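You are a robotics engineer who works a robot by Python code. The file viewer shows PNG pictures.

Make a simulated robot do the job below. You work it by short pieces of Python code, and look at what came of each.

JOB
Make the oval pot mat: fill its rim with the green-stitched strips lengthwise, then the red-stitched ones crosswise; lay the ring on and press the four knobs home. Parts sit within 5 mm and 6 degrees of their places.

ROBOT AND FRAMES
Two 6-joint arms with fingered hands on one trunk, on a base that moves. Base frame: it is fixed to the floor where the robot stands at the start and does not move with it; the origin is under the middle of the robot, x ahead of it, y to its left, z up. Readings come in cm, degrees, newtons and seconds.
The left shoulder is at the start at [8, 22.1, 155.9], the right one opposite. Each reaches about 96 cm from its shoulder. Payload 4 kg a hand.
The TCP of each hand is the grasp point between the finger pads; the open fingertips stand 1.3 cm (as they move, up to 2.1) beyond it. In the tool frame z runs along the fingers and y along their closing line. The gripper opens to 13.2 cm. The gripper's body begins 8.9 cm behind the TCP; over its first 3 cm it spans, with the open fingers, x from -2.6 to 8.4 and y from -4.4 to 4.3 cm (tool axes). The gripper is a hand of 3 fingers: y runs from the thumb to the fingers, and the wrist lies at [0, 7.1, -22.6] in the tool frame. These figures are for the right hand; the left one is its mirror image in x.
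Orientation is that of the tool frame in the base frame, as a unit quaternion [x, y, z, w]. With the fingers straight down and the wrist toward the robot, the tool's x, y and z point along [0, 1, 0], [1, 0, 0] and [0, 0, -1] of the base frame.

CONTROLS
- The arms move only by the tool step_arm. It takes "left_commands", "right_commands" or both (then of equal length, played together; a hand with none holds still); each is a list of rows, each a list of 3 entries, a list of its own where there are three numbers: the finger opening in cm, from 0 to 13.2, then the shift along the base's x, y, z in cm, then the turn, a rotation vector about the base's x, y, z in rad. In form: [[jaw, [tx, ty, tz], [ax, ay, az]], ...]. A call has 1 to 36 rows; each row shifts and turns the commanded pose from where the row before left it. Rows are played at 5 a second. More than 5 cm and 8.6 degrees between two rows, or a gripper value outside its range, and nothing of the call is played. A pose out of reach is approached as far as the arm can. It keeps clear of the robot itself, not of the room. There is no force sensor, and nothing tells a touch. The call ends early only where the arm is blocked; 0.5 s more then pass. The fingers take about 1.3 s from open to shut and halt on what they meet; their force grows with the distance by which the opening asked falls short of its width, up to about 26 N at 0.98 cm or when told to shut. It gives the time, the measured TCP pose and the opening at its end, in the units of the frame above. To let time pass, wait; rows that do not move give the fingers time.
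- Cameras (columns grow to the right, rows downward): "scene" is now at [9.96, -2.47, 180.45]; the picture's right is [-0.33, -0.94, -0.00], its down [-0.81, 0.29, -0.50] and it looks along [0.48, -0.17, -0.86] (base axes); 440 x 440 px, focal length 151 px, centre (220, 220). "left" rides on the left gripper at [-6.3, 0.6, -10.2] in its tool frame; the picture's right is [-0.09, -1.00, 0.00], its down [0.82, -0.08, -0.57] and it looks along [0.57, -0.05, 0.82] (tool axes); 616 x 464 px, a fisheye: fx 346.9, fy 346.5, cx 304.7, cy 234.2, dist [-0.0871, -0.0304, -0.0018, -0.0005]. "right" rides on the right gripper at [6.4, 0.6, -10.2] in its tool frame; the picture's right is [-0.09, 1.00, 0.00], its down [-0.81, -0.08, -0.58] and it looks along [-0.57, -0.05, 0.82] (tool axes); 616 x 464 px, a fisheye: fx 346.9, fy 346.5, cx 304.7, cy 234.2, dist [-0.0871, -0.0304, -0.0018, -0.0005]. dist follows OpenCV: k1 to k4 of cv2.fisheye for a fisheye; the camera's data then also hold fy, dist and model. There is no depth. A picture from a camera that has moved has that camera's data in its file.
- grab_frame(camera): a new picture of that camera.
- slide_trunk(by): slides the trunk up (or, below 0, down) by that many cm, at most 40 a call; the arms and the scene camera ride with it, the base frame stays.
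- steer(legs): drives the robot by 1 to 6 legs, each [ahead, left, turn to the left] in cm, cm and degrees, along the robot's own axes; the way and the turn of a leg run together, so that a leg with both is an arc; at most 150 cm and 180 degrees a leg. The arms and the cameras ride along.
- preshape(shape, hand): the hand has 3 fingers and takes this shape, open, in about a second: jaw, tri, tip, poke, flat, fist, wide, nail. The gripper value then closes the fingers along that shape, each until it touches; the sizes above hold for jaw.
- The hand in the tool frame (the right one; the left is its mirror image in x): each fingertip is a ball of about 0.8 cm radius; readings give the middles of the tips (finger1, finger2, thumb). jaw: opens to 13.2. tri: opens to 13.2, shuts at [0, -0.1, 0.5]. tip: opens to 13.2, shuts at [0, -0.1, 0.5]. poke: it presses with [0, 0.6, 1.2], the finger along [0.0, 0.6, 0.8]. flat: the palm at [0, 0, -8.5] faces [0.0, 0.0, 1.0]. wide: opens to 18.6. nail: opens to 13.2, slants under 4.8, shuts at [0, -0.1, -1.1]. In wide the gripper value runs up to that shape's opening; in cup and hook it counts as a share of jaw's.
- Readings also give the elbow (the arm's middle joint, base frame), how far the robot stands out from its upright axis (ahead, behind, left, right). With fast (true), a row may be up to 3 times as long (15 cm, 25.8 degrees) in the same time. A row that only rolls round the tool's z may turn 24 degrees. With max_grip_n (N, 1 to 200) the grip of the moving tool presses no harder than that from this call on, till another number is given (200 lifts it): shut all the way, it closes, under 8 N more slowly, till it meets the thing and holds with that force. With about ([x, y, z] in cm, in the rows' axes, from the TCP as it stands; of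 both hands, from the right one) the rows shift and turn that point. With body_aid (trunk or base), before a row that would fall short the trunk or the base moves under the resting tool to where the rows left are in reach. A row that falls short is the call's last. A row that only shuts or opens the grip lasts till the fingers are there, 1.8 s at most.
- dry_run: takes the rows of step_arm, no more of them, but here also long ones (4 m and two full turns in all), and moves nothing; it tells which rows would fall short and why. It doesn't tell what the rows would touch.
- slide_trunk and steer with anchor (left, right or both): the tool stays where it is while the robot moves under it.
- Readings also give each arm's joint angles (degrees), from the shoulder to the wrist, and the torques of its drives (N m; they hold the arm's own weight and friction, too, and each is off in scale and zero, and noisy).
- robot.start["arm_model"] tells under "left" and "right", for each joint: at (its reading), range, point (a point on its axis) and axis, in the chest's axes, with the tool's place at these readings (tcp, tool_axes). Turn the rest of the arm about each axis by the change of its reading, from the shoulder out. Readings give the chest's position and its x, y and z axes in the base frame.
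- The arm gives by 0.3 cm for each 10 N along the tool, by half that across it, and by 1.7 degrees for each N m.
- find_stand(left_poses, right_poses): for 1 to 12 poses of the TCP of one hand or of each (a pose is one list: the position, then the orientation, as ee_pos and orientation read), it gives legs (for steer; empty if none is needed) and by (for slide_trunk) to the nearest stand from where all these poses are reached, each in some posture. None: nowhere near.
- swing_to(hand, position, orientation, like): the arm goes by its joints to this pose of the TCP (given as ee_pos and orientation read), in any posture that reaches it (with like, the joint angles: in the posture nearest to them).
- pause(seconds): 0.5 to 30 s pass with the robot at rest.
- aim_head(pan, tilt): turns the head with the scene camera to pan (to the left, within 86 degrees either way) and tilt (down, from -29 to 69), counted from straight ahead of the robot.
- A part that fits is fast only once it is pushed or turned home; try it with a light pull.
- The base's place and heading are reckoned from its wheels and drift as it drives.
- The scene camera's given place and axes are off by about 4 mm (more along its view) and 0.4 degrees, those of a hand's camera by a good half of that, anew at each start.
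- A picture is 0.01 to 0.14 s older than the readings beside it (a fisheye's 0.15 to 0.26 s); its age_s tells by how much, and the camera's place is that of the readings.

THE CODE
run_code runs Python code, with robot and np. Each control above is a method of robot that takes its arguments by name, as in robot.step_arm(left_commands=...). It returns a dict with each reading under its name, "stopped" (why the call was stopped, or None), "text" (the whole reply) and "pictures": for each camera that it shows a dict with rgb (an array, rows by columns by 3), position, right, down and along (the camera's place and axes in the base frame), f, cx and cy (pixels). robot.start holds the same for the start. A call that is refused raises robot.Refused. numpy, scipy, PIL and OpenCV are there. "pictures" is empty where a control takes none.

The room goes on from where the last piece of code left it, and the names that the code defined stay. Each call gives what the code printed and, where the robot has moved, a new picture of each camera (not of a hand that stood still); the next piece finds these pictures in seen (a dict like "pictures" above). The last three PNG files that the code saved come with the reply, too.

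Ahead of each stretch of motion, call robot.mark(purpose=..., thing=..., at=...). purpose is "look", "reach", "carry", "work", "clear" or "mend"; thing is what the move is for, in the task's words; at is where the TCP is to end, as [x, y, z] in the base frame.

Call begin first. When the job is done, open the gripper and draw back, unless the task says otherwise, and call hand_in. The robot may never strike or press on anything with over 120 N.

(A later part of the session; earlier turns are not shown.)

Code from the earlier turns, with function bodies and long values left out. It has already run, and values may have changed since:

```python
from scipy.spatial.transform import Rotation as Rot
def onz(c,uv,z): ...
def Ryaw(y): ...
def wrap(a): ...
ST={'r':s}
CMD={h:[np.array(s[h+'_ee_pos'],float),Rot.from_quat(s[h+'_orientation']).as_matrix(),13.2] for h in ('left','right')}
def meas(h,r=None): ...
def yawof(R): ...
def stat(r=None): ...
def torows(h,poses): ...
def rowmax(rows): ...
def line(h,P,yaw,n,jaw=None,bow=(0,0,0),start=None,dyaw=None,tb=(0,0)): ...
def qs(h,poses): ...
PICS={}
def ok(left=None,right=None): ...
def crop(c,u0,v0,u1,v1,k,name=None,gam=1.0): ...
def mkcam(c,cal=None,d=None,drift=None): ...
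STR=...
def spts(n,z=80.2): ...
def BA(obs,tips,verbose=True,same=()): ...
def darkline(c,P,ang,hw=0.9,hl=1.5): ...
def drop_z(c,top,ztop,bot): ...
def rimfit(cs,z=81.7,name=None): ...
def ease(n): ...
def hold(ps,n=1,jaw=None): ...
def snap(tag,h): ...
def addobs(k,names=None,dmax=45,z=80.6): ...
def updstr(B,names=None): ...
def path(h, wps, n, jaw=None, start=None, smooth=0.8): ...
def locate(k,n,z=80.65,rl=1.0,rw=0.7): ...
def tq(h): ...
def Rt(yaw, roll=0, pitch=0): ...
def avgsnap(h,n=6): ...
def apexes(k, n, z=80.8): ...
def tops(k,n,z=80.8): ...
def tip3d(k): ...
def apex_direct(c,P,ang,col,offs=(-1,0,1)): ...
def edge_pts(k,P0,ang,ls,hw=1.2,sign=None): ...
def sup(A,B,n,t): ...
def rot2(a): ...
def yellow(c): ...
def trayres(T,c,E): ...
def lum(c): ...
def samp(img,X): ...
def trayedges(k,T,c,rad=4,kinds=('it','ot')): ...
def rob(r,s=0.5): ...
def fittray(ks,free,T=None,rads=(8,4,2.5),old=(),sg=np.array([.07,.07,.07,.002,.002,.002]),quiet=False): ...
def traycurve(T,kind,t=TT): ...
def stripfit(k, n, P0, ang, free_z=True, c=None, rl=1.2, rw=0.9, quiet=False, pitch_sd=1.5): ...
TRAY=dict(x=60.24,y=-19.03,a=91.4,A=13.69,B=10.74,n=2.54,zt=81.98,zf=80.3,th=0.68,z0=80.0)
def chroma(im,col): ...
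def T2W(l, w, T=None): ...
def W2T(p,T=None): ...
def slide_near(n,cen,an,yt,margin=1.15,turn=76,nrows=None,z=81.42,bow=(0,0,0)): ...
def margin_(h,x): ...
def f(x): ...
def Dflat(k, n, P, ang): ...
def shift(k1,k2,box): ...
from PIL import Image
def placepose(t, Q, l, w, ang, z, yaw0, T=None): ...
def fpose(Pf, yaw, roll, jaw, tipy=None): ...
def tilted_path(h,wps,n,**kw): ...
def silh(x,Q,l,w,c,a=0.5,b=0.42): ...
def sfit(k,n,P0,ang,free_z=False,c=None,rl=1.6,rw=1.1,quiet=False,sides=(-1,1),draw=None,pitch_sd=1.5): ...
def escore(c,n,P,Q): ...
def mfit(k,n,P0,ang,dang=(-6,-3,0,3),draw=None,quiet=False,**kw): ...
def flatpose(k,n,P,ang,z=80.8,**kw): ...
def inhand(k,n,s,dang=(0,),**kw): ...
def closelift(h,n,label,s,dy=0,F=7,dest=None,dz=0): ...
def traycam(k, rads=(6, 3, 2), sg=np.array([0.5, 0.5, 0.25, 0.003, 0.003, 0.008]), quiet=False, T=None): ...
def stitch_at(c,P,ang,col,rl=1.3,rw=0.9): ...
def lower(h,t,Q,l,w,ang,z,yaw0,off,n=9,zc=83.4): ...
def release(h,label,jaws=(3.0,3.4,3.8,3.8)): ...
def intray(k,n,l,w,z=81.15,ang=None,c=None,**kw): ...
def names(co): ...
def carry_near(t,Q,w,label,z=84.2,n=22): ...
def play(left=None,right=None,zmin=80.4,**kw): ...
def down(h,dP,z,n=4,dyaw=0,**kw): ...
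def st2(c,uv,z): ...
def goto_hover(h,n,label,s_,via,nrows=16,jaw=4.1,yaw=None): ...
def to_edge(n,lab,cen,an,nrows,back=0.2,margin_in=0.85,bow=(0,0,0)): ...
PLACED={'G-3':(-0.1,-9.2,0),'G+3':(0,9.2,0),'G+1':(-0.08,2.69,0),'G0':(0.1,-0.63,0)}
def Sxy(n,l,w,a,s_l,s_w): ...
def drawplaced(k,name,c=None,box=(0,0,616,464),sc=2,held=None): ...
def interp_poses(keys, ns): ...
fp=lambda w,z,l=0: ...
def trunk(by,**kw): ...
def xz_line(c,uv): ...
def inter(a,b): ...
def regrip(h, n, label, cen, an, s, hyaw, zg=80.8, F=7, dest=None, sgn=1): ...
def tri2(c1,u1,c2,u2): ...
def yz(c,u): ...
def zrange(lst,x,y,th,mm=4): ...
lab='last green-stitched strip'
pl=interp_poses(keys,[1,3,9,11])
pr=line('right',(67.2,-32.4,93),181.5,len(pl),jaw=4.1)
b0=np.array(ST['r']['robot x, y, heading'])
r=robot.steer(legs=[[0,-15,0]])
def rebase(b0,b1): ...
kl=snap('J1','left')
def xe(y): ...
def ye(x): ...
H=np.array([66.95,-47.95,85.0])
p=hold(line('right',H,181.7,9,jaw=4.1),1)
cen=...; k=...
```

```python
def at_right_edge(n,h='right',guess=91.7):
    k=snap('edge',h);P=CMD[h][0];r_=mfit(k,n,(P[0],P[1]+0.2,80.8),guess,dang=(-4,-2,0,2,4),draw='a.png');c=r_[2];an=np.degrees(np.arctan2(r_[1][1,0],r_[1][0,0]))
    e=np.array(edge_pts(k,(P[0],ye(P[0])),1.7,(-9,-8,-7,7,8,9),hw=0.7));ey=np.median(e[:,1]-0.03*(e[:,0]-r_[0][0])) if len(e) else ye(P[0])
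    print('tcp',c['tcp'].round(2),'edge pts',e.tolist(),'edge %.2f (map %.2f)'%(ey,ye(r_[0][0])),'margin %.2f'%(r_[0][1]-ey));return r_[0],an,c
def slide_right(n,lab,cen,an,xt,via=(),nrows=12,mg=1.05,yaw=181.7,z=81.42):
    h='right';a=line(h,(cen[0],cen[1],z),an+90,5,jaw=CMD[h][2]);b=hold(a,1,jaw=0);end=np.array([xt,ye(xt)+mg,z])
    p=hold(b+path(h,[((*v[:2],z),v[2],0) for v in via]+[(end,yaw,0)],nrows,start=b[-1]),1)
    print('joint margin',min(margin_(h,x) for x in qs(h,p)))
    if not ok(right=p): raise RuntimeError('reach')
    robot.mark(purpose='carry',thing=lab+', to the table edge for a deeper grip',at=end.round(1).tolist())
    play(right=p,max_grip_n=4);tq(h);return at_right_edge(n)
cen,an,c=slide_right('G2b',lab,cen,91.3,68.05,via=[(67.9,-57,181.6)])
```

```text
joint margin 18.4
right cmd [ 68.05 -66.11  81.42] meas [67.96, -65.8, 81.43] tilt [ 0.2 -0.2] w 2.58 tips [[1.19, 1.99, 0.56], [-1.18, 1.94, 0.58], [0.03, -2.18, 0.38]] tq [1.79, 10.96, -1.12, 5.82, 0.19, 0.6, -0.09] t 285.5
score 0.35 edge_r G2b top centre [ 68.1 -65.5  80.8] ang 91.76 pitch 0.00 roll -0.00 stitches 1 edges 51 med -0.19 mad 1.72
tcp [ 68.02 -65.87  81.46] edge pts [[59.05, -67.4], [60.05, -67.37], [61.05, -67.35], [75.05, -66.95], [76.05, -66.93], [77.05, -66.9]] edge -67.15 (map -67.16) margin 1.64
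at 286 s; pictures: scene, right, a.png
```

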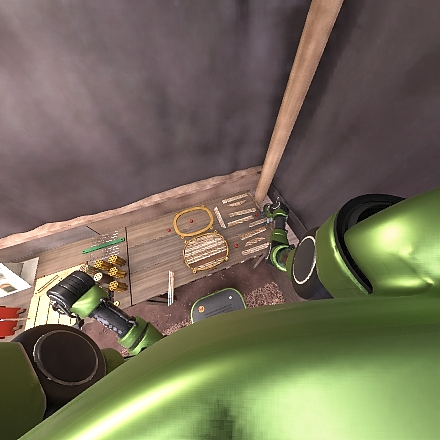

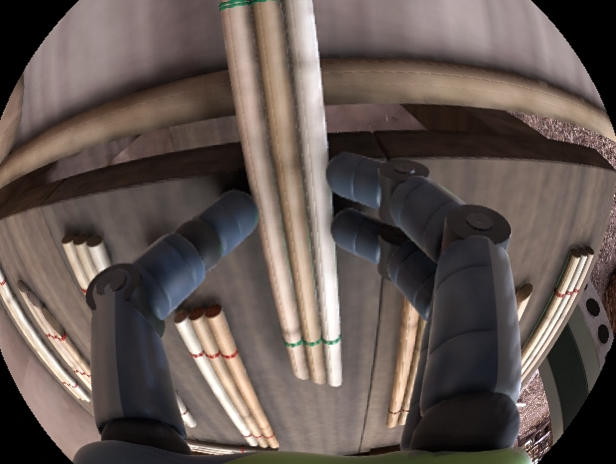

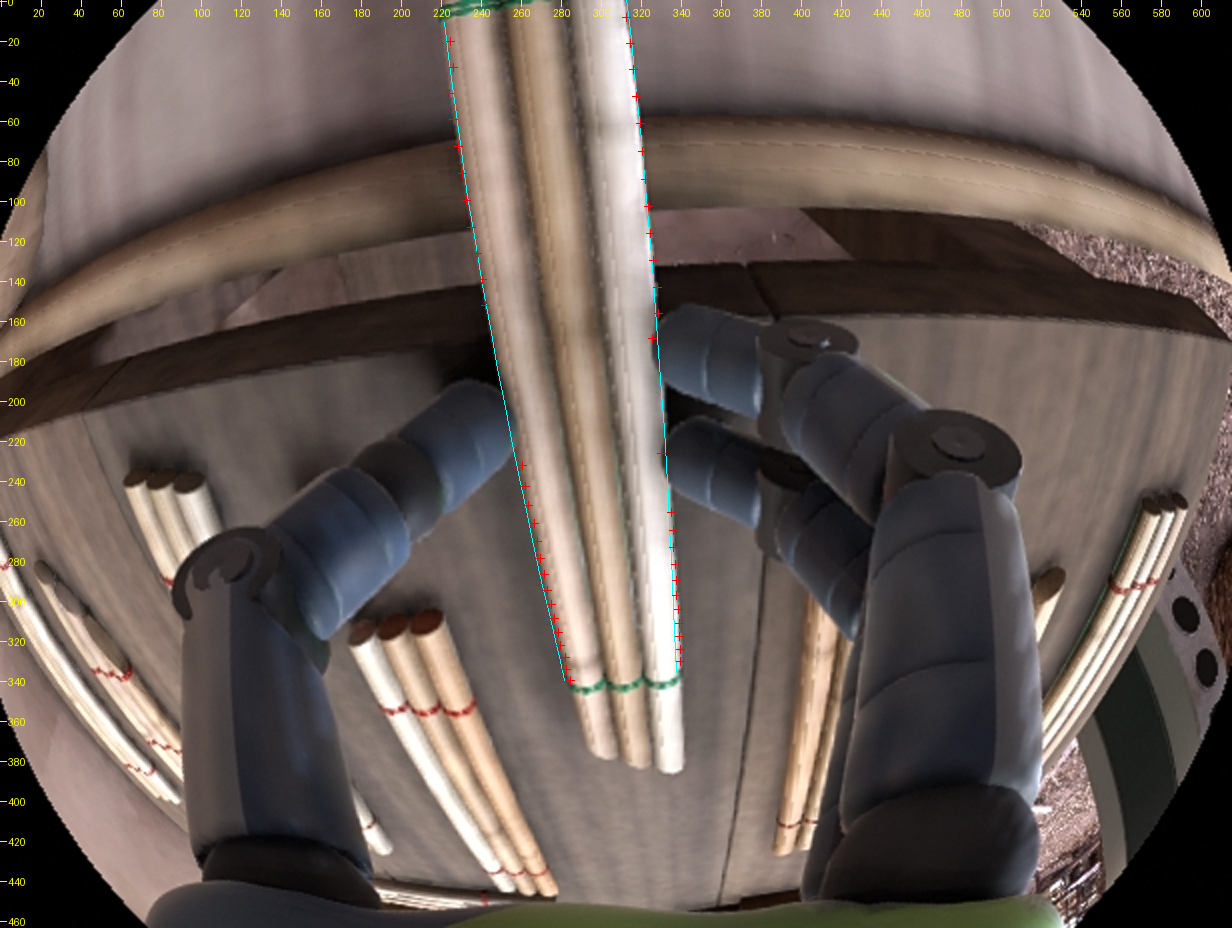

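```python
print(onz(c,np.array([262.,1.5]),80.8)+[0,7.93,0])
P=CMD['right'][0]+[0,-0.6,0];play(right=hold(line('right',P,181.7,2,jaw=0),1));tq('right')
cen,an,c=at_right_edge('G2b');off=np.array([-0.08,0.2,0])
if 0.75<cen[1]-ye(cen[0])<1.3:
    r=regrip('right','G2b',lab,cen-off,an+180,3.25,an+90,dest=[54,-16.5,82.8])
```

```text
[ 68.4392086  -65.53575156  80.8       ]
right cmd [ 68.05 -66.71  81.42] meas [68.03, -66.44, 81.61] tilt [ 0.2 -0.2] w 2.58 tips [[1.19, 1.99, 0.56], [-1.18, 1.94, 0.58], [0.03, -2.18, 0.38]] tq [1.84, 11.37, -1.12, 5.94, 0.29, 0.57, -0.09] t 286.3
score 0.35 edge_r G2b top centre [ 68.16 -65.95  80.8 ] ang 91.99 pitch 0.00 roll -0.00 stitches 1 edges 49 med -0.61 mad 1.36
tcp [ 68.09 -66.43  81.52] edge pts [[59.05, -67.24], [60.05, -67.21], [61.05, -67.19], [75.04, -66.8], [76.04, -66.78], [77.04, -66.75]] edge -66.99 (map -67.16) margin 1.05
right cmd [ 68.36 -69.39  80.8 ] meas [68.34, -69.15, 80.78] tilt [ 0.1 -0.1] w 3.85 tips [[1.23, 2.7, 0.55], [-1.21, 2.71, 0.45], [0.0, -2.73, 0.36]] tq [1.21, 13.17, -1.07, 6.59, 0.68, 0.47, 0.0] t 288.9
tmp_r G2b in hand: top centre (tool) [-2.96  0.05  0.13] yaw off -0.03 pitch 1.05 roll 1.12 stitches 2
z 80.77761550547302
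right cmd [ 68.3 -69.4  80.8] meas [68.34, -69.16, 80.78] tilt [ 0.1 -0.1] w 2.87 tips [[1.19, 2.23, 0.4], [-1.21, 2.23, 0.46], [-0.07, -2.05, 0.33]] tq [1.12, 13.0, -1.06, 6.8, 0.59, 0.45, 0.01] t 290.8
tmp1_r G2b in hand: top centre (tool) [-3.01  0.04 -0.01] yaw off 0.28 pitch 1.03 roll 0.88 stitches 2
right cmd [ 68.3 -69.4  81.8] meas [68.15, -69.08, 81.69] tilt [ 0.2 -0.1] w 2.74 tips [[1.23, 2.14, 0.52], [-1.21, 2.23, 0.46], [-0.02, -2.08, 0.42]] tq [1.51, 12.3, -1.14, 7.3, 0.48, 0.35, 0.06] t 291.8
tmp2_r G2b in hand: top centre (tool) [-3.02  0.08 -0.  ] yaw off 0.25 pitch -0.14 roll 2.06 stitches 2
at 292 s; pictures: scene, right, a.png
```

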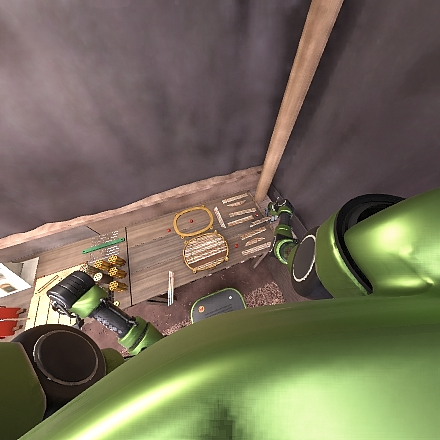

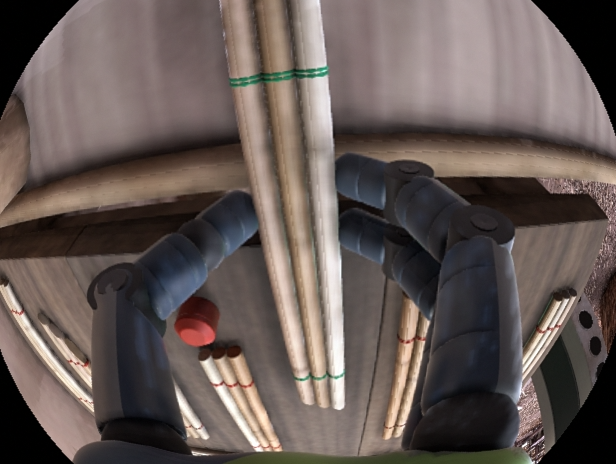

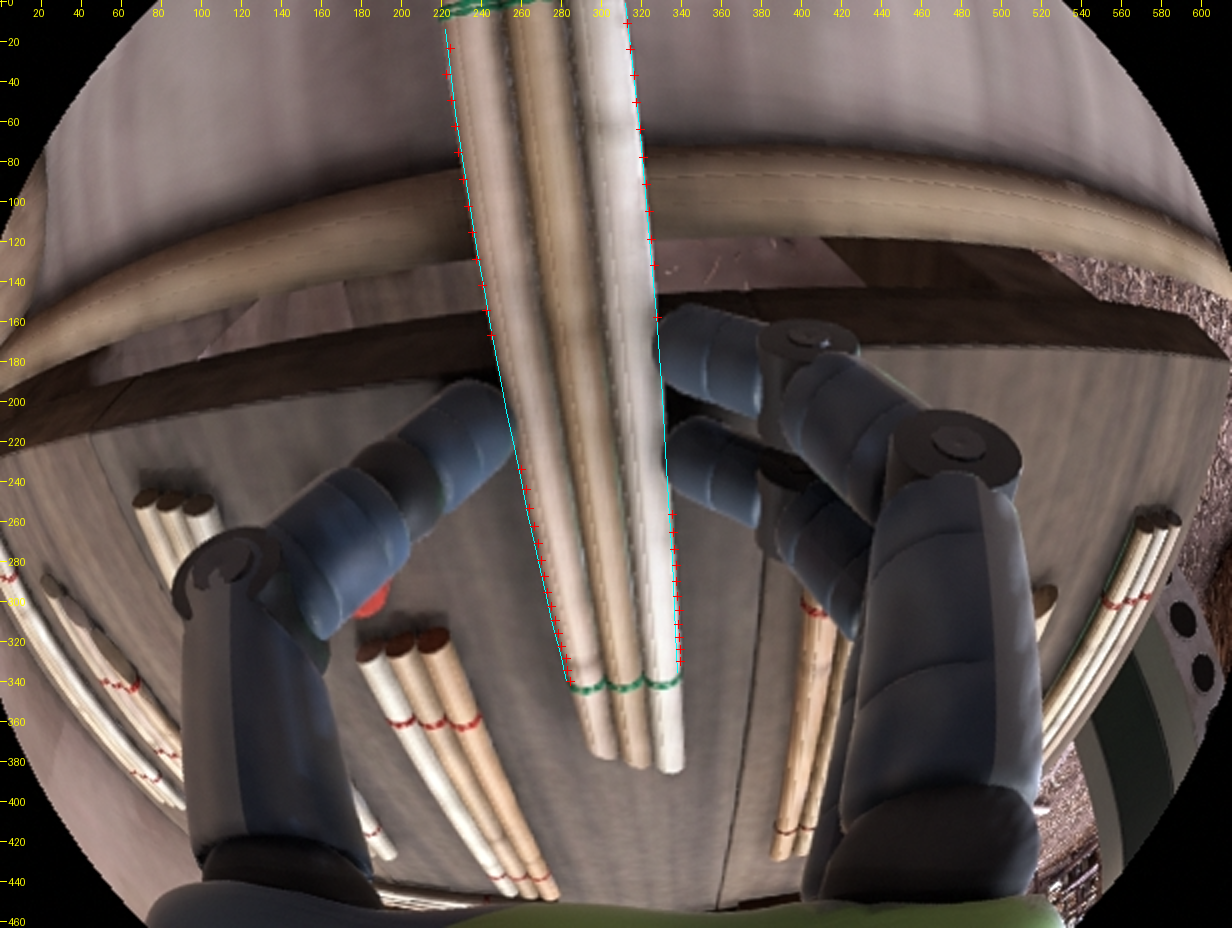

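```python
t,Q=r;PICS['held_r']=PICS['tmp2_r']
robot.mark(purpose='carry',thing=lab,at=[54.2,-16.5,82.8]);trunk(6.3)
P,yaw=placepose(t,Q,0,-5.98,TRAY['a'],83.7,361.5);print(P,yaw)
p=hold(path('right',[((66,-54,87.6),222,0),((61,-36,87),290,0),(P+[0.6,-2.5,2.7],yaw-4,0),(P,yaw,0)],33),1)
print('margin',[margin_('right',x) for x in qs('right',p)][::3],rowmax(torows('right',p)))
if ok(right=p):
    play(right=p);tq('right');k=snap('J3','right');PICS[k]['rgb']=avgsnap('right',4);c=mkcam(PICS[k]);print(W2T(c['tcp']+c['R']@t),c['tcp']);drawplaced(k,'a.png',box=(100,0,500,430),sc=3,held=('G2b',t,Q))
```

```text
left cmd [ 44.39  26.6  114.3 ] meas [ 44.04  26.62 114.02]
right cmd [ 68.3 -69.4  88.1] meas [ 68.12 -69.22  88.02]
chest [16.61, -14.77, 157.65] None
[ 53.99587544 -16.69301245  83.7       ] 361.2465440755784
margin [48.4, 53.9, 53.6, 46.2, 34.9, 24.6, 16.3, 10.0, 6.0, 4.2, 7.6, 9.5] (np.float64(2.33), np.float64(8.46))
right cmd [ 54.   -16.69  83.7 ] meas [53.88, -16.42, 83.69] tilt [-0.2 -0. ] w 2.73 tips [[1.23, 2.14, 0.52], [-1.23, 2.15, 0.45], [-0.02, -2.08, 0.42]] tq [1.5, 9.35, -1.15, 5.62, 0.39, -0.23, 0.0] t 300.9
[ 0.24622558 -6.0196416 ] [ 53.94789114 -16.44800244  83.70181285]
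at 301 s; pictures: scene, right, left, a.png
```

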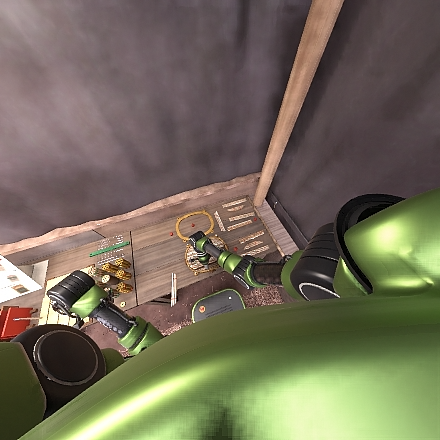

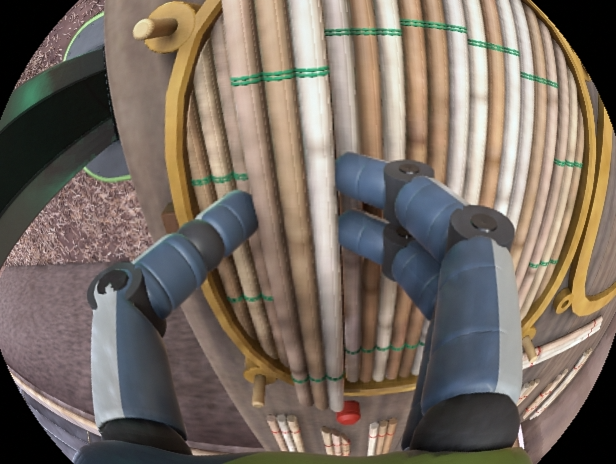

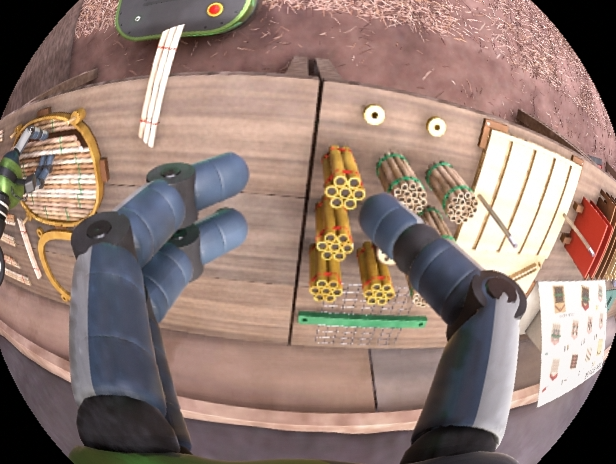

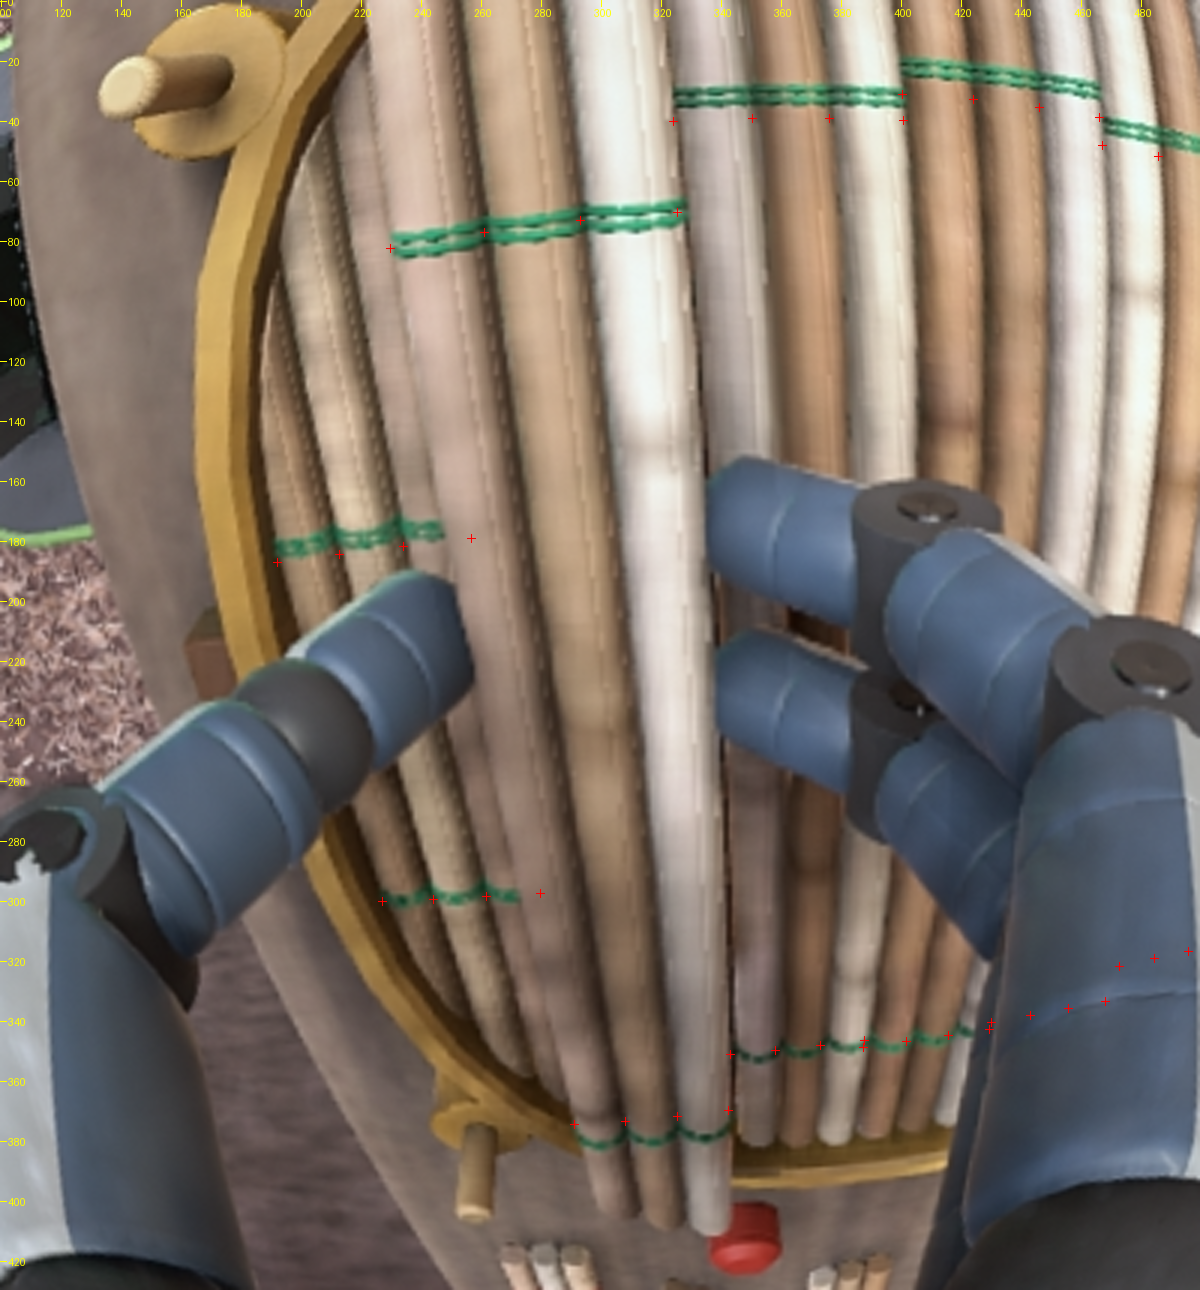

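```python
down('right',(0.0,0.0),82.8,n=3)
release('right',lab)
k=snap('J4','right');PICS[k]['rgb']=avgsnap('right',4);PLACED['G2b']=(0,-6.0,0);c=mkcam(PICS[k],d=np.array([0,-0.28,0,0,0,0]));drawplaced(k,'a.png',c=c,box=(100,0,500,430),sc=3)
```

```text
right cmd [ 54.   -16.69  82.8 ] meas [53.96, -16.45, 82.88] tilt [-0.2 -0. ] w 2.73 tips [[1.23, 2.14, 0.52], [-1.23, 2.15, 0.45], [-0.02, -2.08, 0.42]] tq [1.55, 9.47, -1.09, 5.57, 0.39, -0.21, 0.01] t 301.9
at 303 s; pictures: scene, right, a.png
```

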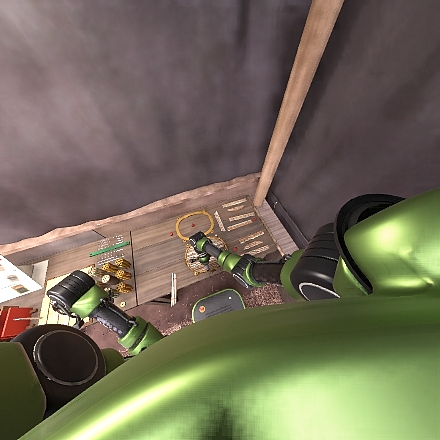

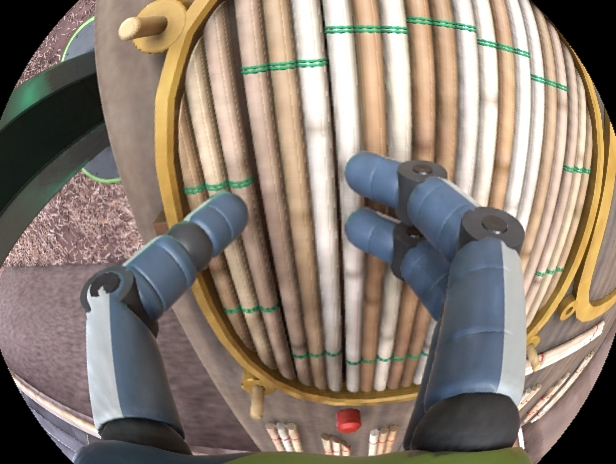

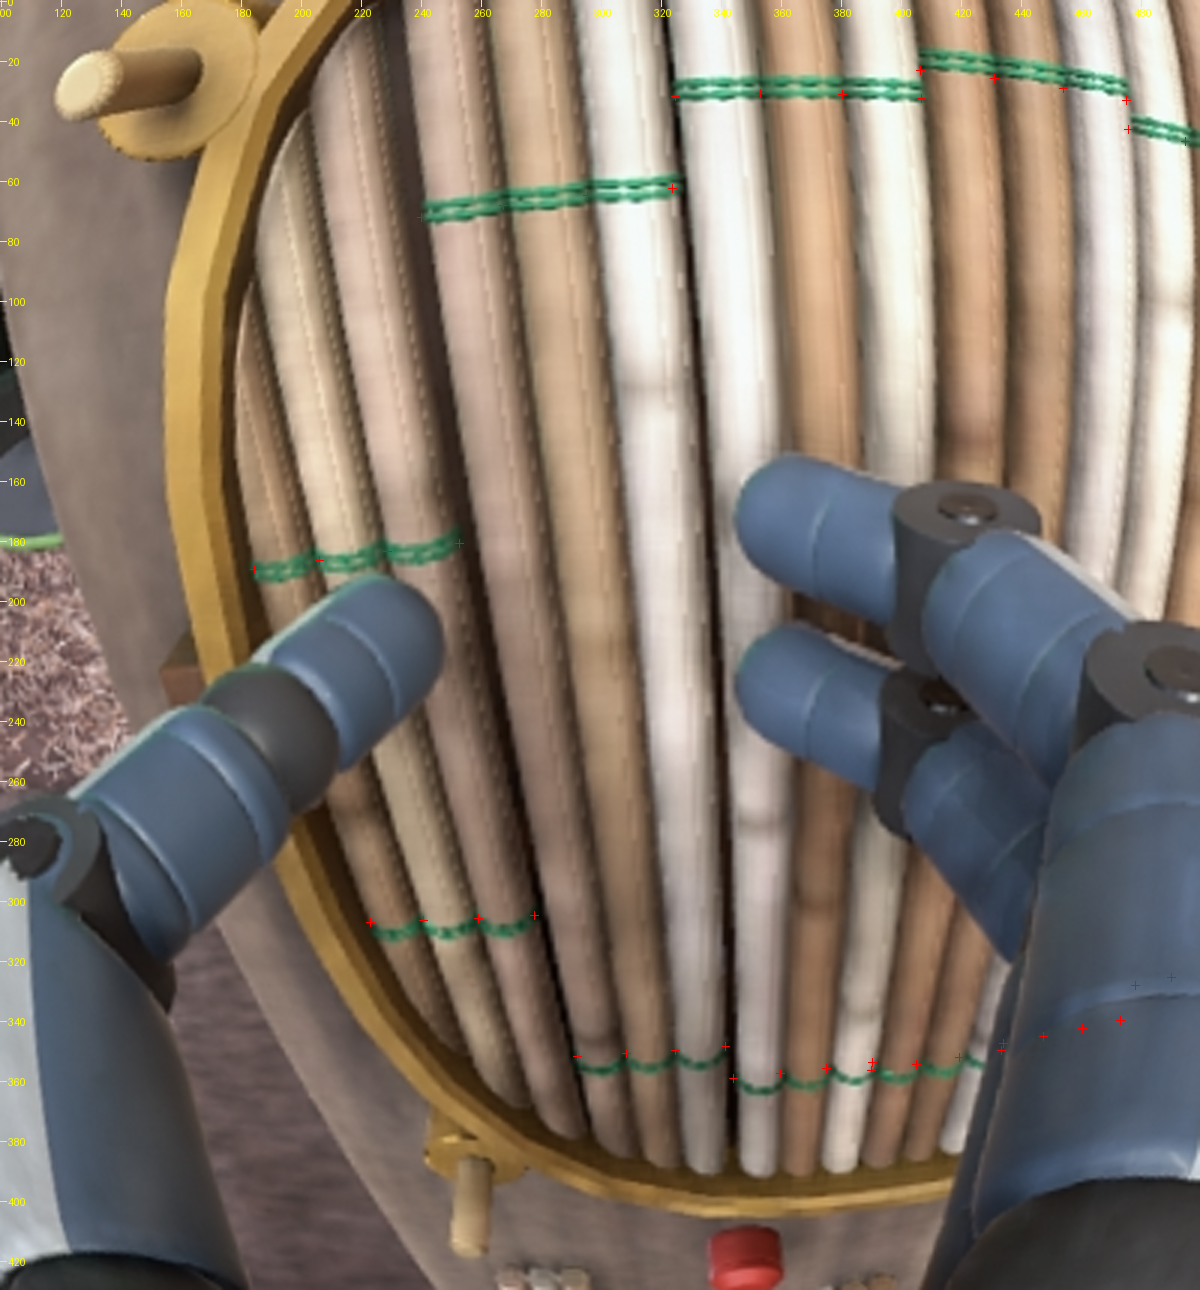

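```python
st=(16.6,-14.8,0,-0.6)
G2={'R2b':[('right',(73.4,-50,81.4),181),('right',(68.3,-69.4,80.8),181.7)],'R1a':[('right',(79.6,-54.6,81.4),176.5),('right',(79.6,-51,81.4),178)],
 'rev':[('right',(57.0,-16.8,83.6),91.5),('right',(57.0,-16.8,86),91.5)],'R3b':[('right',(81.7,-36.5,81.4),271.5),('right',(81.7,-36.5,85),271.5),('right',(80,-46,81.4),240)],
 'R4b':[('right',(88.1,-53.7,81.4),179.5)],'R1b':[('right',(92.3,-54.2,81.4),180.5)],'pl':[('right',(63.5,-31.7,83.5),271.5),('right',(63.5,-31.7,86.5),271.5),('right',(63,-7.3,83.5),271.5)],'R3a':[('right',(43.1,6.5,80.8),258),('right',(43.1,6.5,85),258),('right',(57.4,-28.7,86),271.5)]}
print({n:zrange(v,16.6,-14.8,-0.6,3) for n,v in G2.items()})
lab='red-stitched end strip (left end)';P0=CMD['right'][0];s_=STR['R4a'];H=np.array([s_[0]+0.08,s_[1]-0.2,85.0])
p=hold(path('right',[(P0+[0.2,-0.4,2.8],355,3.8),((57,-30,87),290,3.8),((56,-47,87),205,3.8),(H,183,3.8)],30),1)
print('margin',min(margin_('right',x) for x in qs('right',p)),rowmax(torows('right',p)))
if ok(right=p):
    robot.mark(purpose='reach',thing=lab,at=[55.9,-52.2,81.4]);play(right=p);tq('right');k=snap('K1','right');PICS[k]['rgb']=avgsnap('right',3)
    cen,an=flatpose(k,'R4a',s_[:2],93,dang=(0,),sides=(1,),draw='a.png');print(cen,an)
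```

```text
{'R2b': '124-154', 'R1a': '124-152', 'rev': '150-158', 'R3b': '128-144', 'R4b': '124-142', 'R1b': '124-134', 'pl': '136-158', 'R3a': '134-158'}
margin 7.0 (np.float64(1.93), np.float64(9.64))
Traceback (most recent call last):
  File "code133", line 10, in <module>
    robot.mark(purpose='reach',thing=lab,at=[55.9,-52.2,81.4]);play(right=p);tq('right');k=snap('K1','right');PICS[k]['rgb']=avgsnap('right',3)
                                                               ~~~~^^^^^^^^^
  File "code96", line 6, in play
    return _play0(left=left,right=right,**kw)
  File "code10", line 13, in play
    r=robot.step_arm(**a,**kw);ST['r']=r
Refused: row 14 steps farther than a row can; nothing moved
at 303 s; pictures: scene
```

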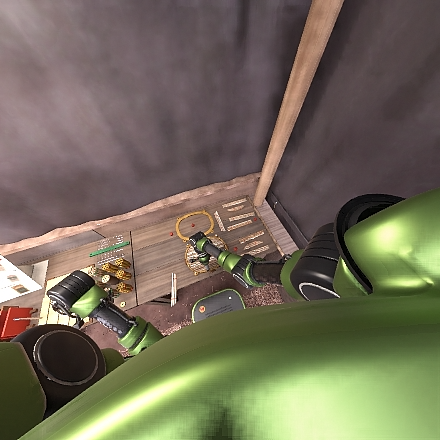

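```python
def apath(h,wps,n,vmax=3.6,**kw):
    while True:
        p=path(h,wps,n,**kw);st_=kw.get('start') or CMD[h];q=[st_]+p
        dv=max(np.linalg.norm(b[0]-a[0]) for a,b in zip(q,q[1:]));dr=max(np.degrees(Rot.from_matrix(b[1]@a[1].T).magnitude()) for a,b in zip(q,q[1:]))
        if dv<=vmax and dr<=8.45: return p
        n+=1
p=hold(apath('right',[(P0+[0.2,-0.4,2.8],352,3.8),((57,-30,87),280,3.8),((56,-47,87),203,3.8),(H,183,3.8)],28),1);print(len(p))
if ok(right=p):
    play(right=p);tq('right');k=snap('K1','right');PICS[k]['rgb']=avgsnap('right',3)
    cen,an=flatpose(k,'R4a',s_[:2],93,dang=(0,),sides=(1,),draw='a.png');print(cen,an)
```

```text
34
right cmd [ 56.   -52.37  85.  ] meas [55.93, -52.22, 84.96] tilt [-0.1  0.2] w 3.77 tips [[1.22, 2.67, 0.51], [-1.23, 2.58, 0.49], [0.05, -2.85, 0.39]] tq [1.38, 4.12, -1.04, 6.83, 0.57, 0.57, -0.01] t 310.6
score 0.40 K1_r R4a top centre [ 55.84 -51.75  80.8 ] ang 93.08 pitch -0.00 roll -0.00 stitches 2 edges 13 med -0.46 mad 0.46
[ 55.81941836 -51.87298678  80.80003642] 93.07832387303336
at 311 s; pictures: scene, right, a.png
```

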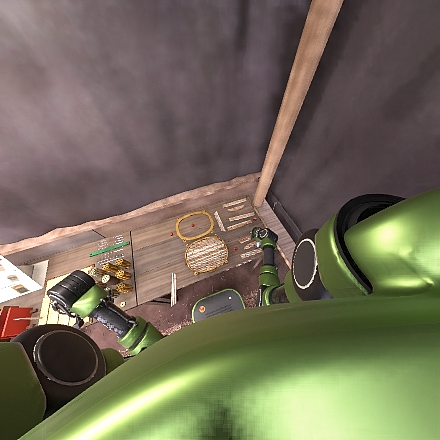

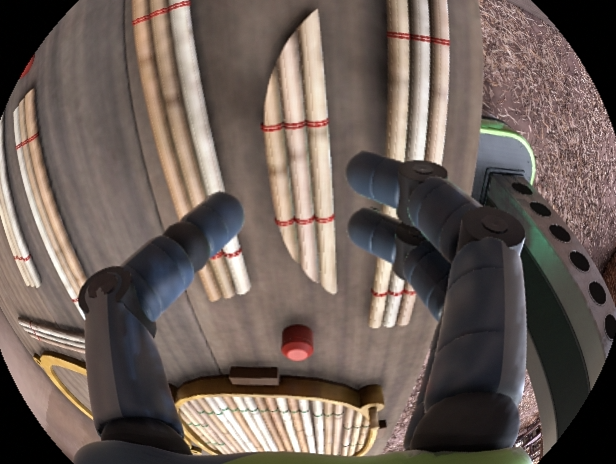

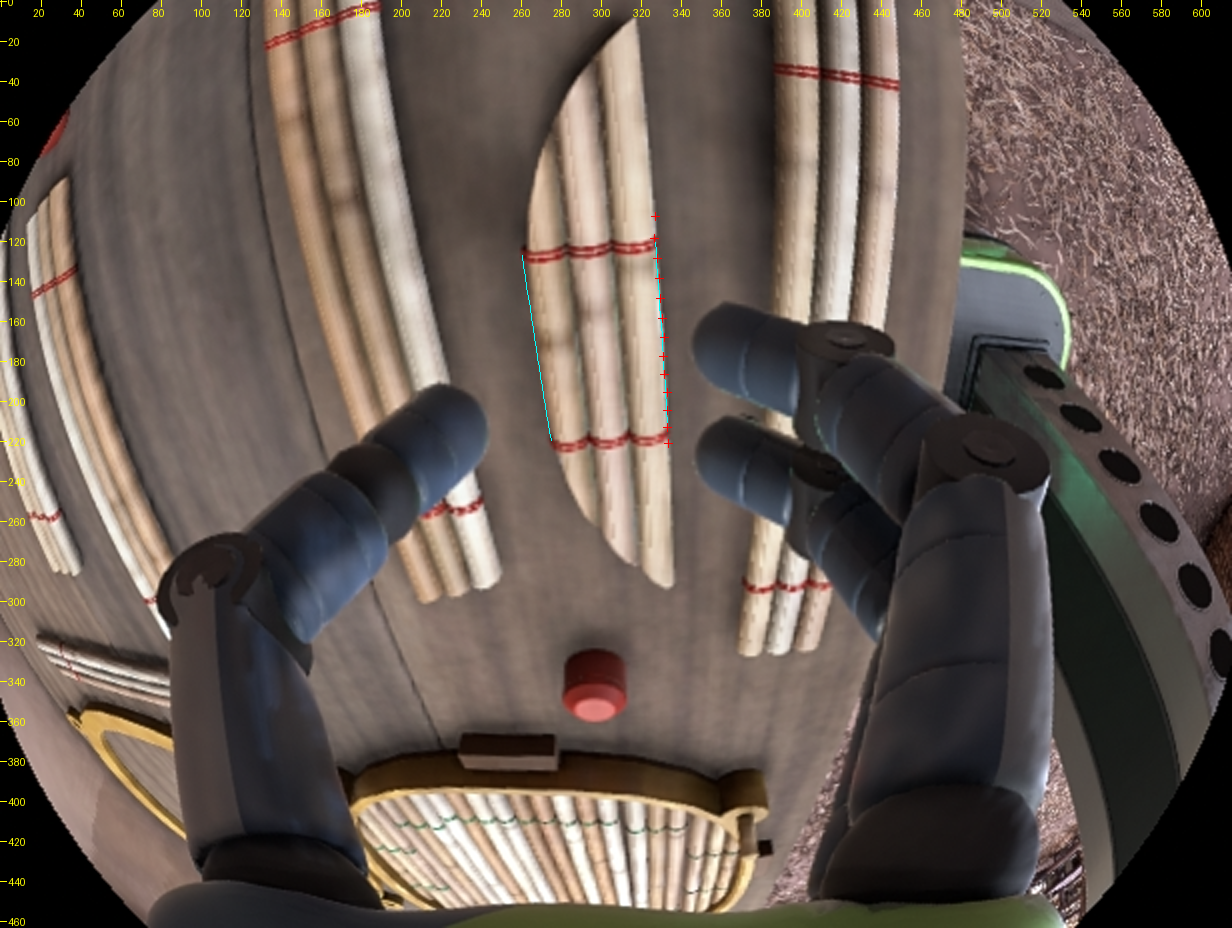

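```python
cen,an,c=slide_right('R4a',lab,cen+[0.05,0,0],an,56.3,nrows=10,mg=0.55,yaw=182.5)
```

```text
joint margin 44.7
right cmd [ 56.3  -66.96  81.42] meas [56.16, -66.71, 81.68] tilt [0.2 0. ] w 2.63 tips [[1.17, 1.9, 0.45], [-1.21, 1.9, 0.52], [0.01, -2.02, 0.34]] tq [1.84, 7.86, -1.07, 4.79, -0.05, 0.65, -0.13] t 315.2
score 0.38 edge_r R4a top centre [ 56.18 -66.55  80.8 ] ang 92.94 pitch -0.00 roll -0.00 stitches 2 edges 16 med 0.59 mad 0.78
tcp [ 56.21 -66.74  81.66] edge pts [[47.3, -67.68], [48.3, -67.66], [49.3, -67.63], [63.29, -67.23], [64.3, -67.22], [65.3, -67.22]] edge -67.43 (map -67.51) margin 0.89
at 315 s; pictures: scene, right, a.png
```

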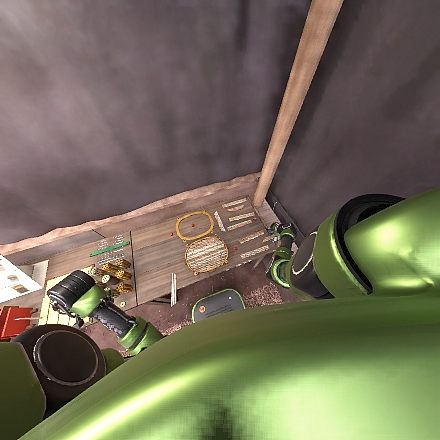

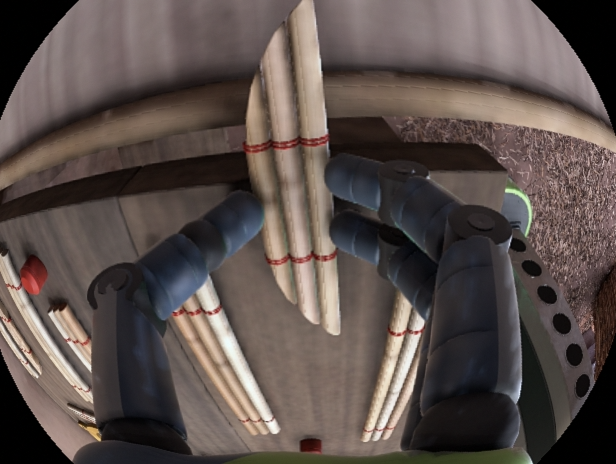

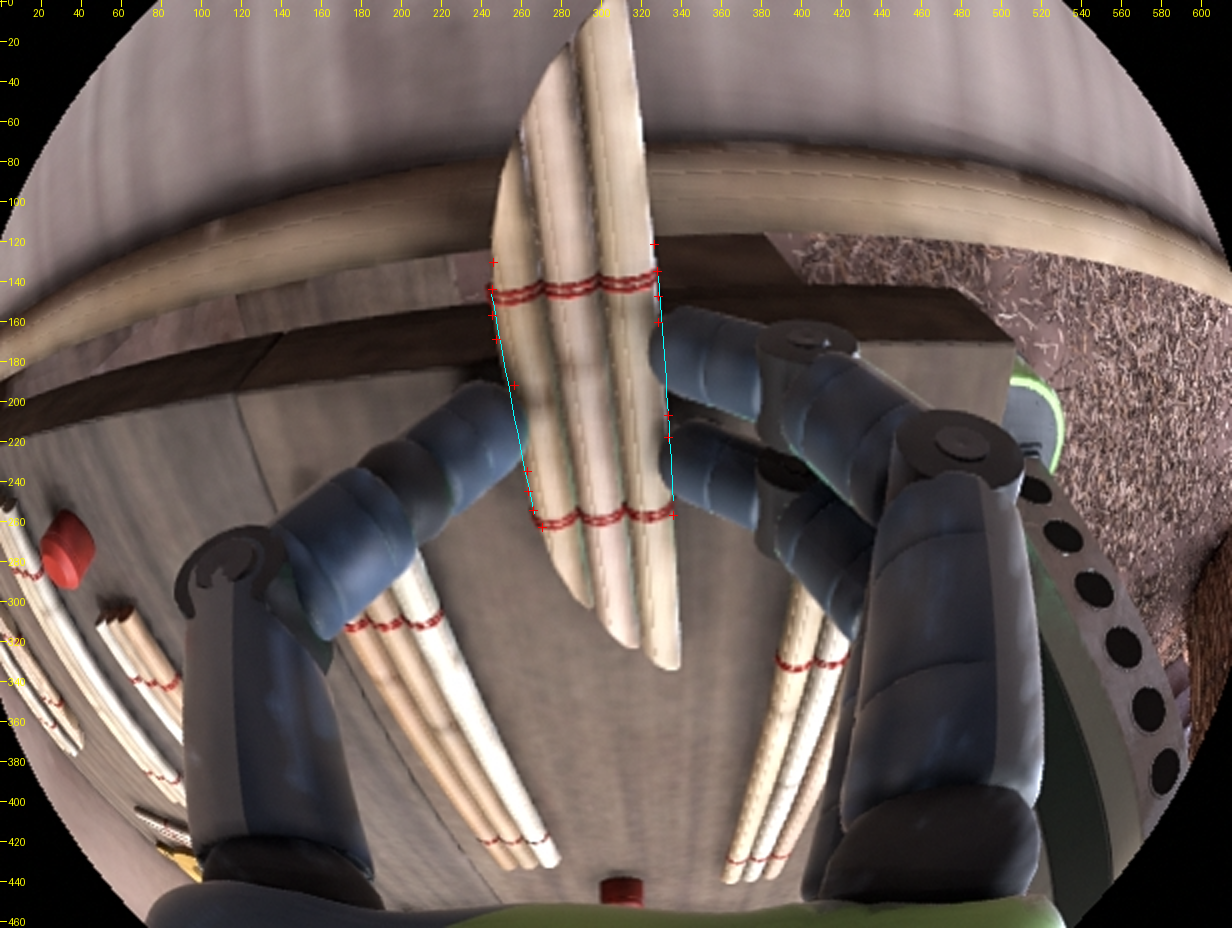

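```python
OFFR=np.array([-0.08,0.22,0])
def carry_red(t,Q,l,lab,z=84.4,off=np.array([-0.08,0.15]),w=0):
    P,yaw=placepose(t,Q,l,w,TRAY['a']-90,z,271.5);P[:2]-=off;P0=CMD['right'][0];y0=yawof(CMD['right'][1])%360
    mid=np.array([(P0[0]+P[0])/2,min(P[1]-12,-43),87.0])
    p=hold(apath('right',[(P0+[0,0.6,2.2],y0+2,0),(mid,238,0),(P+[0,-3.5,86.4-z],yaw-3,0),(P,yaw,0)],20),1)
    print('rows',len(p),'margin',min(margin_('right',x) for x in qs('right',p)))
    if not ok(right=p): raise RuntimeError('reach')
    robot.mark(purpose='carry',thing=lab,at=[round(P[0],1),round(P[1],1),83.0]);play(right=p);tq('right')
    k=snap('hov','right');PICS[k]['rgb']=avgsnap('right',4);c=mkcam(PICS[k]);print('held at',W2T(c['tcp']+c['R']@t).round(2),c['tcp'].round(2));return k
r=regrip('right','R4a',lab,cen-OFFR,an+180,2.95,an+90,dest=[63,-10,82.8])
if r is not None and abs(r[0][2]+0.05)<0.35:
    t,Q=r;k=carry_red(t,Q,9.6,lab,z=84.0);drawplaced(k,'a.png',held=('R4a',t,Q));traycam(k)
```

```text
right cmd [ 56.42 -69.71  80.8 ] meas [56.33, -69.49, 80.93] tilt [-0.2 -0.1] w 3.76 tips [[1.23, 2.7, 0.63], [-1.21, 2.69, 0.49], [0.03, -2.8, 0.38]] tq [0.95, 9.52, -1.11, 6.51, 0.52, 0.27, 0.05] t 318.4
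tmp_r R4a in hand: top centre (tool) [-2.45  0.07 -0.73] yaw off -0.01 pitch -3.70 roll 0.20 stitches 2
z 80.90114015538157
CHECK
at 318 s; pictures: scene, right
```

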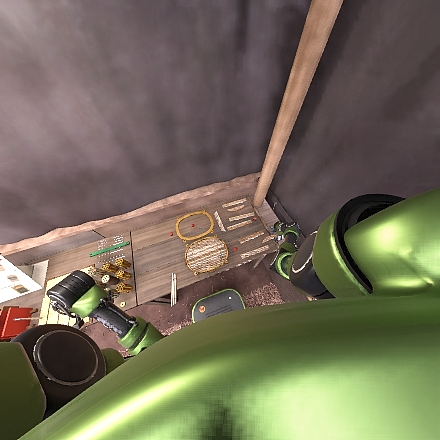

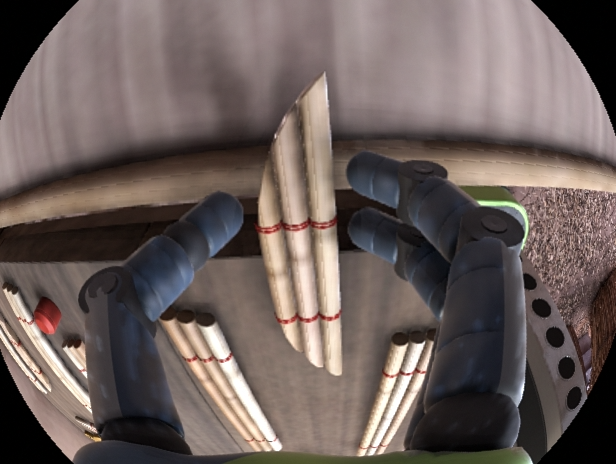

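```python
PICS['tmp_r']['rgb']=avgsnap('right',6);c=mkcam(PICS['tmp_r']);print(c['tcp'])
r_=stripfit('tmp_r','R4a',(56.18,-66.55,80.8),92.9,free_z=False);print(c['R'].T@(r_[0]-c['tcp']))
r_=stripfit('tmp_r','R4a',(56.18,-66.55,80.8),92.9,free_z=True,pitch_sd=0.3);print(c['R'].T@(r_[0]-c['tcp']))
for kk in ('K1_r','edge_r'):
    r_=stripfit(kk,'R4a',(56.18,-66.55,80.8) if kk=='edge_r' else (55.84,-51.75,80.8),92.9,free_z=True,pitch_sd=0.3)
sfit('tmp_r','R4a',(56.18,-66.55,80.8),92.9,draw='a.png')
```

```text
[ 56.41929805 -69.55619245  80.87228031]
tmp_r R4a top centre [ 56.24 -66.44  80.8 ] ang 93.48 pitch -0.00 roll 0.00 rms 3.18
[-3.12134548  0.00316276  0.07033899]
tmp_r R4a top centre [ 56.23 -66.71  81.13] ang 93.49 pitch 0.78 roll 0.14 rms 1.94
[-2.85618484  0.02993795 -0.25661228]
K1_r R4a top centre [ 55.84 -51.77  80.86] ang 93.05 pitch 0.19 roll -0.12 rms 1.08
edge_r R4a top centre [ 56.13 -66.72  81.14] ang 92.06 pitch 0.99 roll -2.66 rms 2.78
tmp_r R4a top centre [ 56.24 -66.44  80.8 ] ang 93.51 pitch -0.00 roll 0.00 stitches 2 edges 21 med 0.22 mad 1.36
at 318 s; pictures: a.png
```

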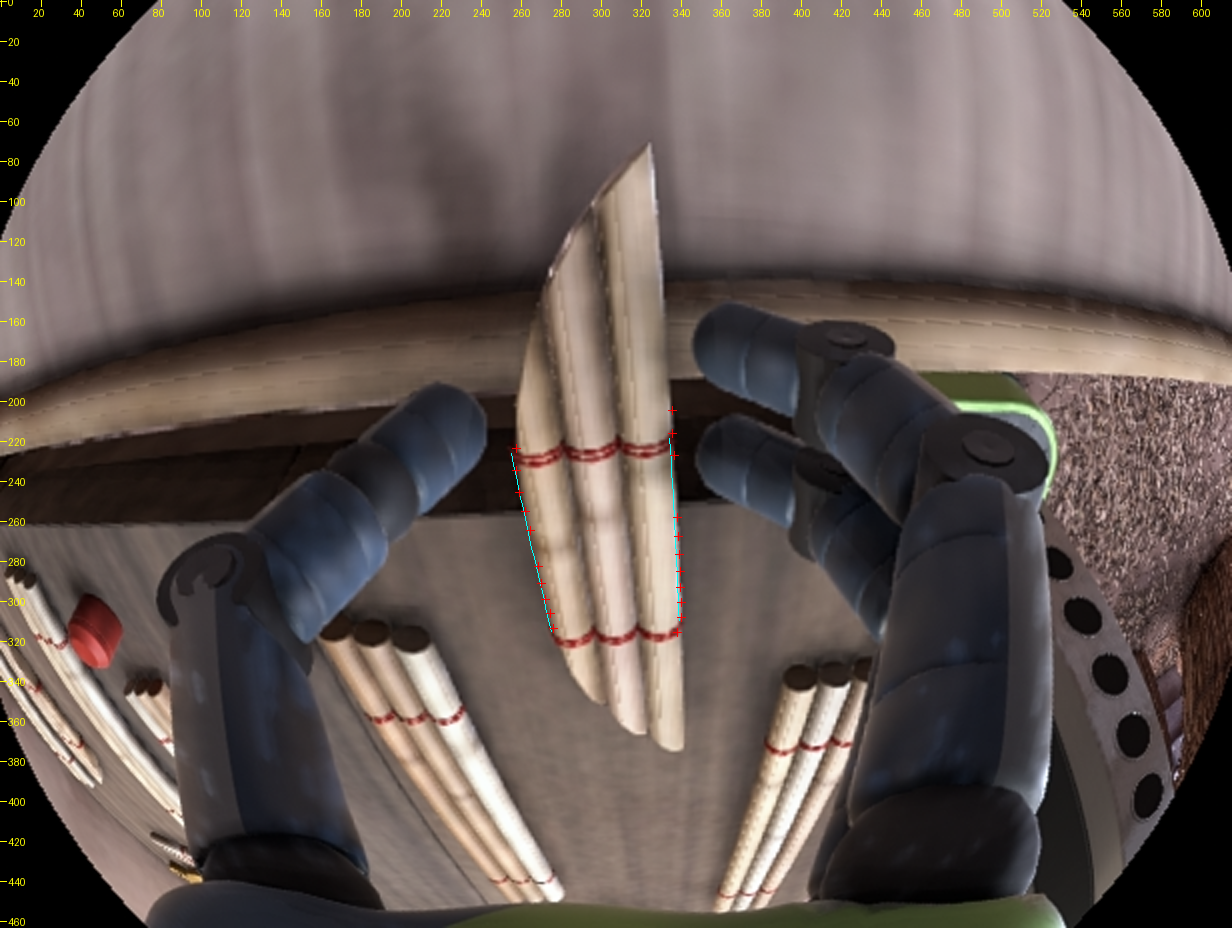

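```python
def inhand(k,n,s,dang=(0,),**kw):
    c=mkcam(PICS[k]);h=c['cam'];sg=1 if h=='left' else -1
    P0=c['tcp']+c['R']@[sg*s,0,0.0];d=-sg*c['R'][:,0];ang=np.degrees(np.arctan2(d[1],d[0]));short=STR[n][3]<8
    r=mfit(k,n,P0,ang,dang=dang,quiet=True,rl=1.5,rw=1.0,free_z=not short,**kw)
    t=c['R'].T@(r[0]-c['tcp']);Q=c['R'].T@r[1];E=Rot.from_matrix(Ryaw(0)@Q).as_euler('ZYX',degrees=True)
    print(k,n,'in hand: top centre (tool)',t.round(2),'yaw off %.2f pitch %.2f roll %.2f'%(wrap(E[0]+90*sg),E[1],E[2]),'stitches',r[3])
    return t,Q
r=closelift('right','R4a',lab,3.0,0,7,[63,-10,82.8])
a=crop(PICS['tmp_r'],200,40,420,400,2);b=crop(PICS['tmp1_r'],200,40,420,400,2);c_=crop(PICS['tmp2_r'],200,40,420,400,2);im=Image.new('RGB',(1320,720));im.paste(a,(0,0));im.paste(b,(440,0));im.paste(c_,(880,0));im.save('a.png')
```

```text
right cmd [ 56.42 -69.71  80.8 ] meas [56.34, -69.44, 80.93] tilt [-0.2 -0.1] w 2.78 tips [[1.23, 2.17, 0.49], [-1.2, 2.14, 0.47], [0.04, -2.03, 0.37]] tq [1.15, 9.86, -1.09, 6.27, 0.62, 0.25, 0.02] t 320.1
tmp1_r R4a in hand: top centre (tool) [-3.   0.1  0. ] yaw off 1.09 pitch 0.03 roll 0.21 stitches 2
right cmd [ 56.42 -69.71  81.8 ] meas [56.35, -69.43, 82.01] tilt [-0.2 -0.1] w 2.72 tips [[1.21, 2.0, 0.5], [-1.2, 2.14, 0.47], [0.04, -2.03, 0.37]] tq [0.81, 9.79, -1.2, 6.11, 0.54, 0.31, 0.07] t 321.1
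tmp2_r R4a in hand: top centre (tool) [-3.01  0.12  0.  ] yaw off 1.40 pitch 0.09 roll 0.26 stitches 2
at 321 s; pictures: scene, right, a.png
```

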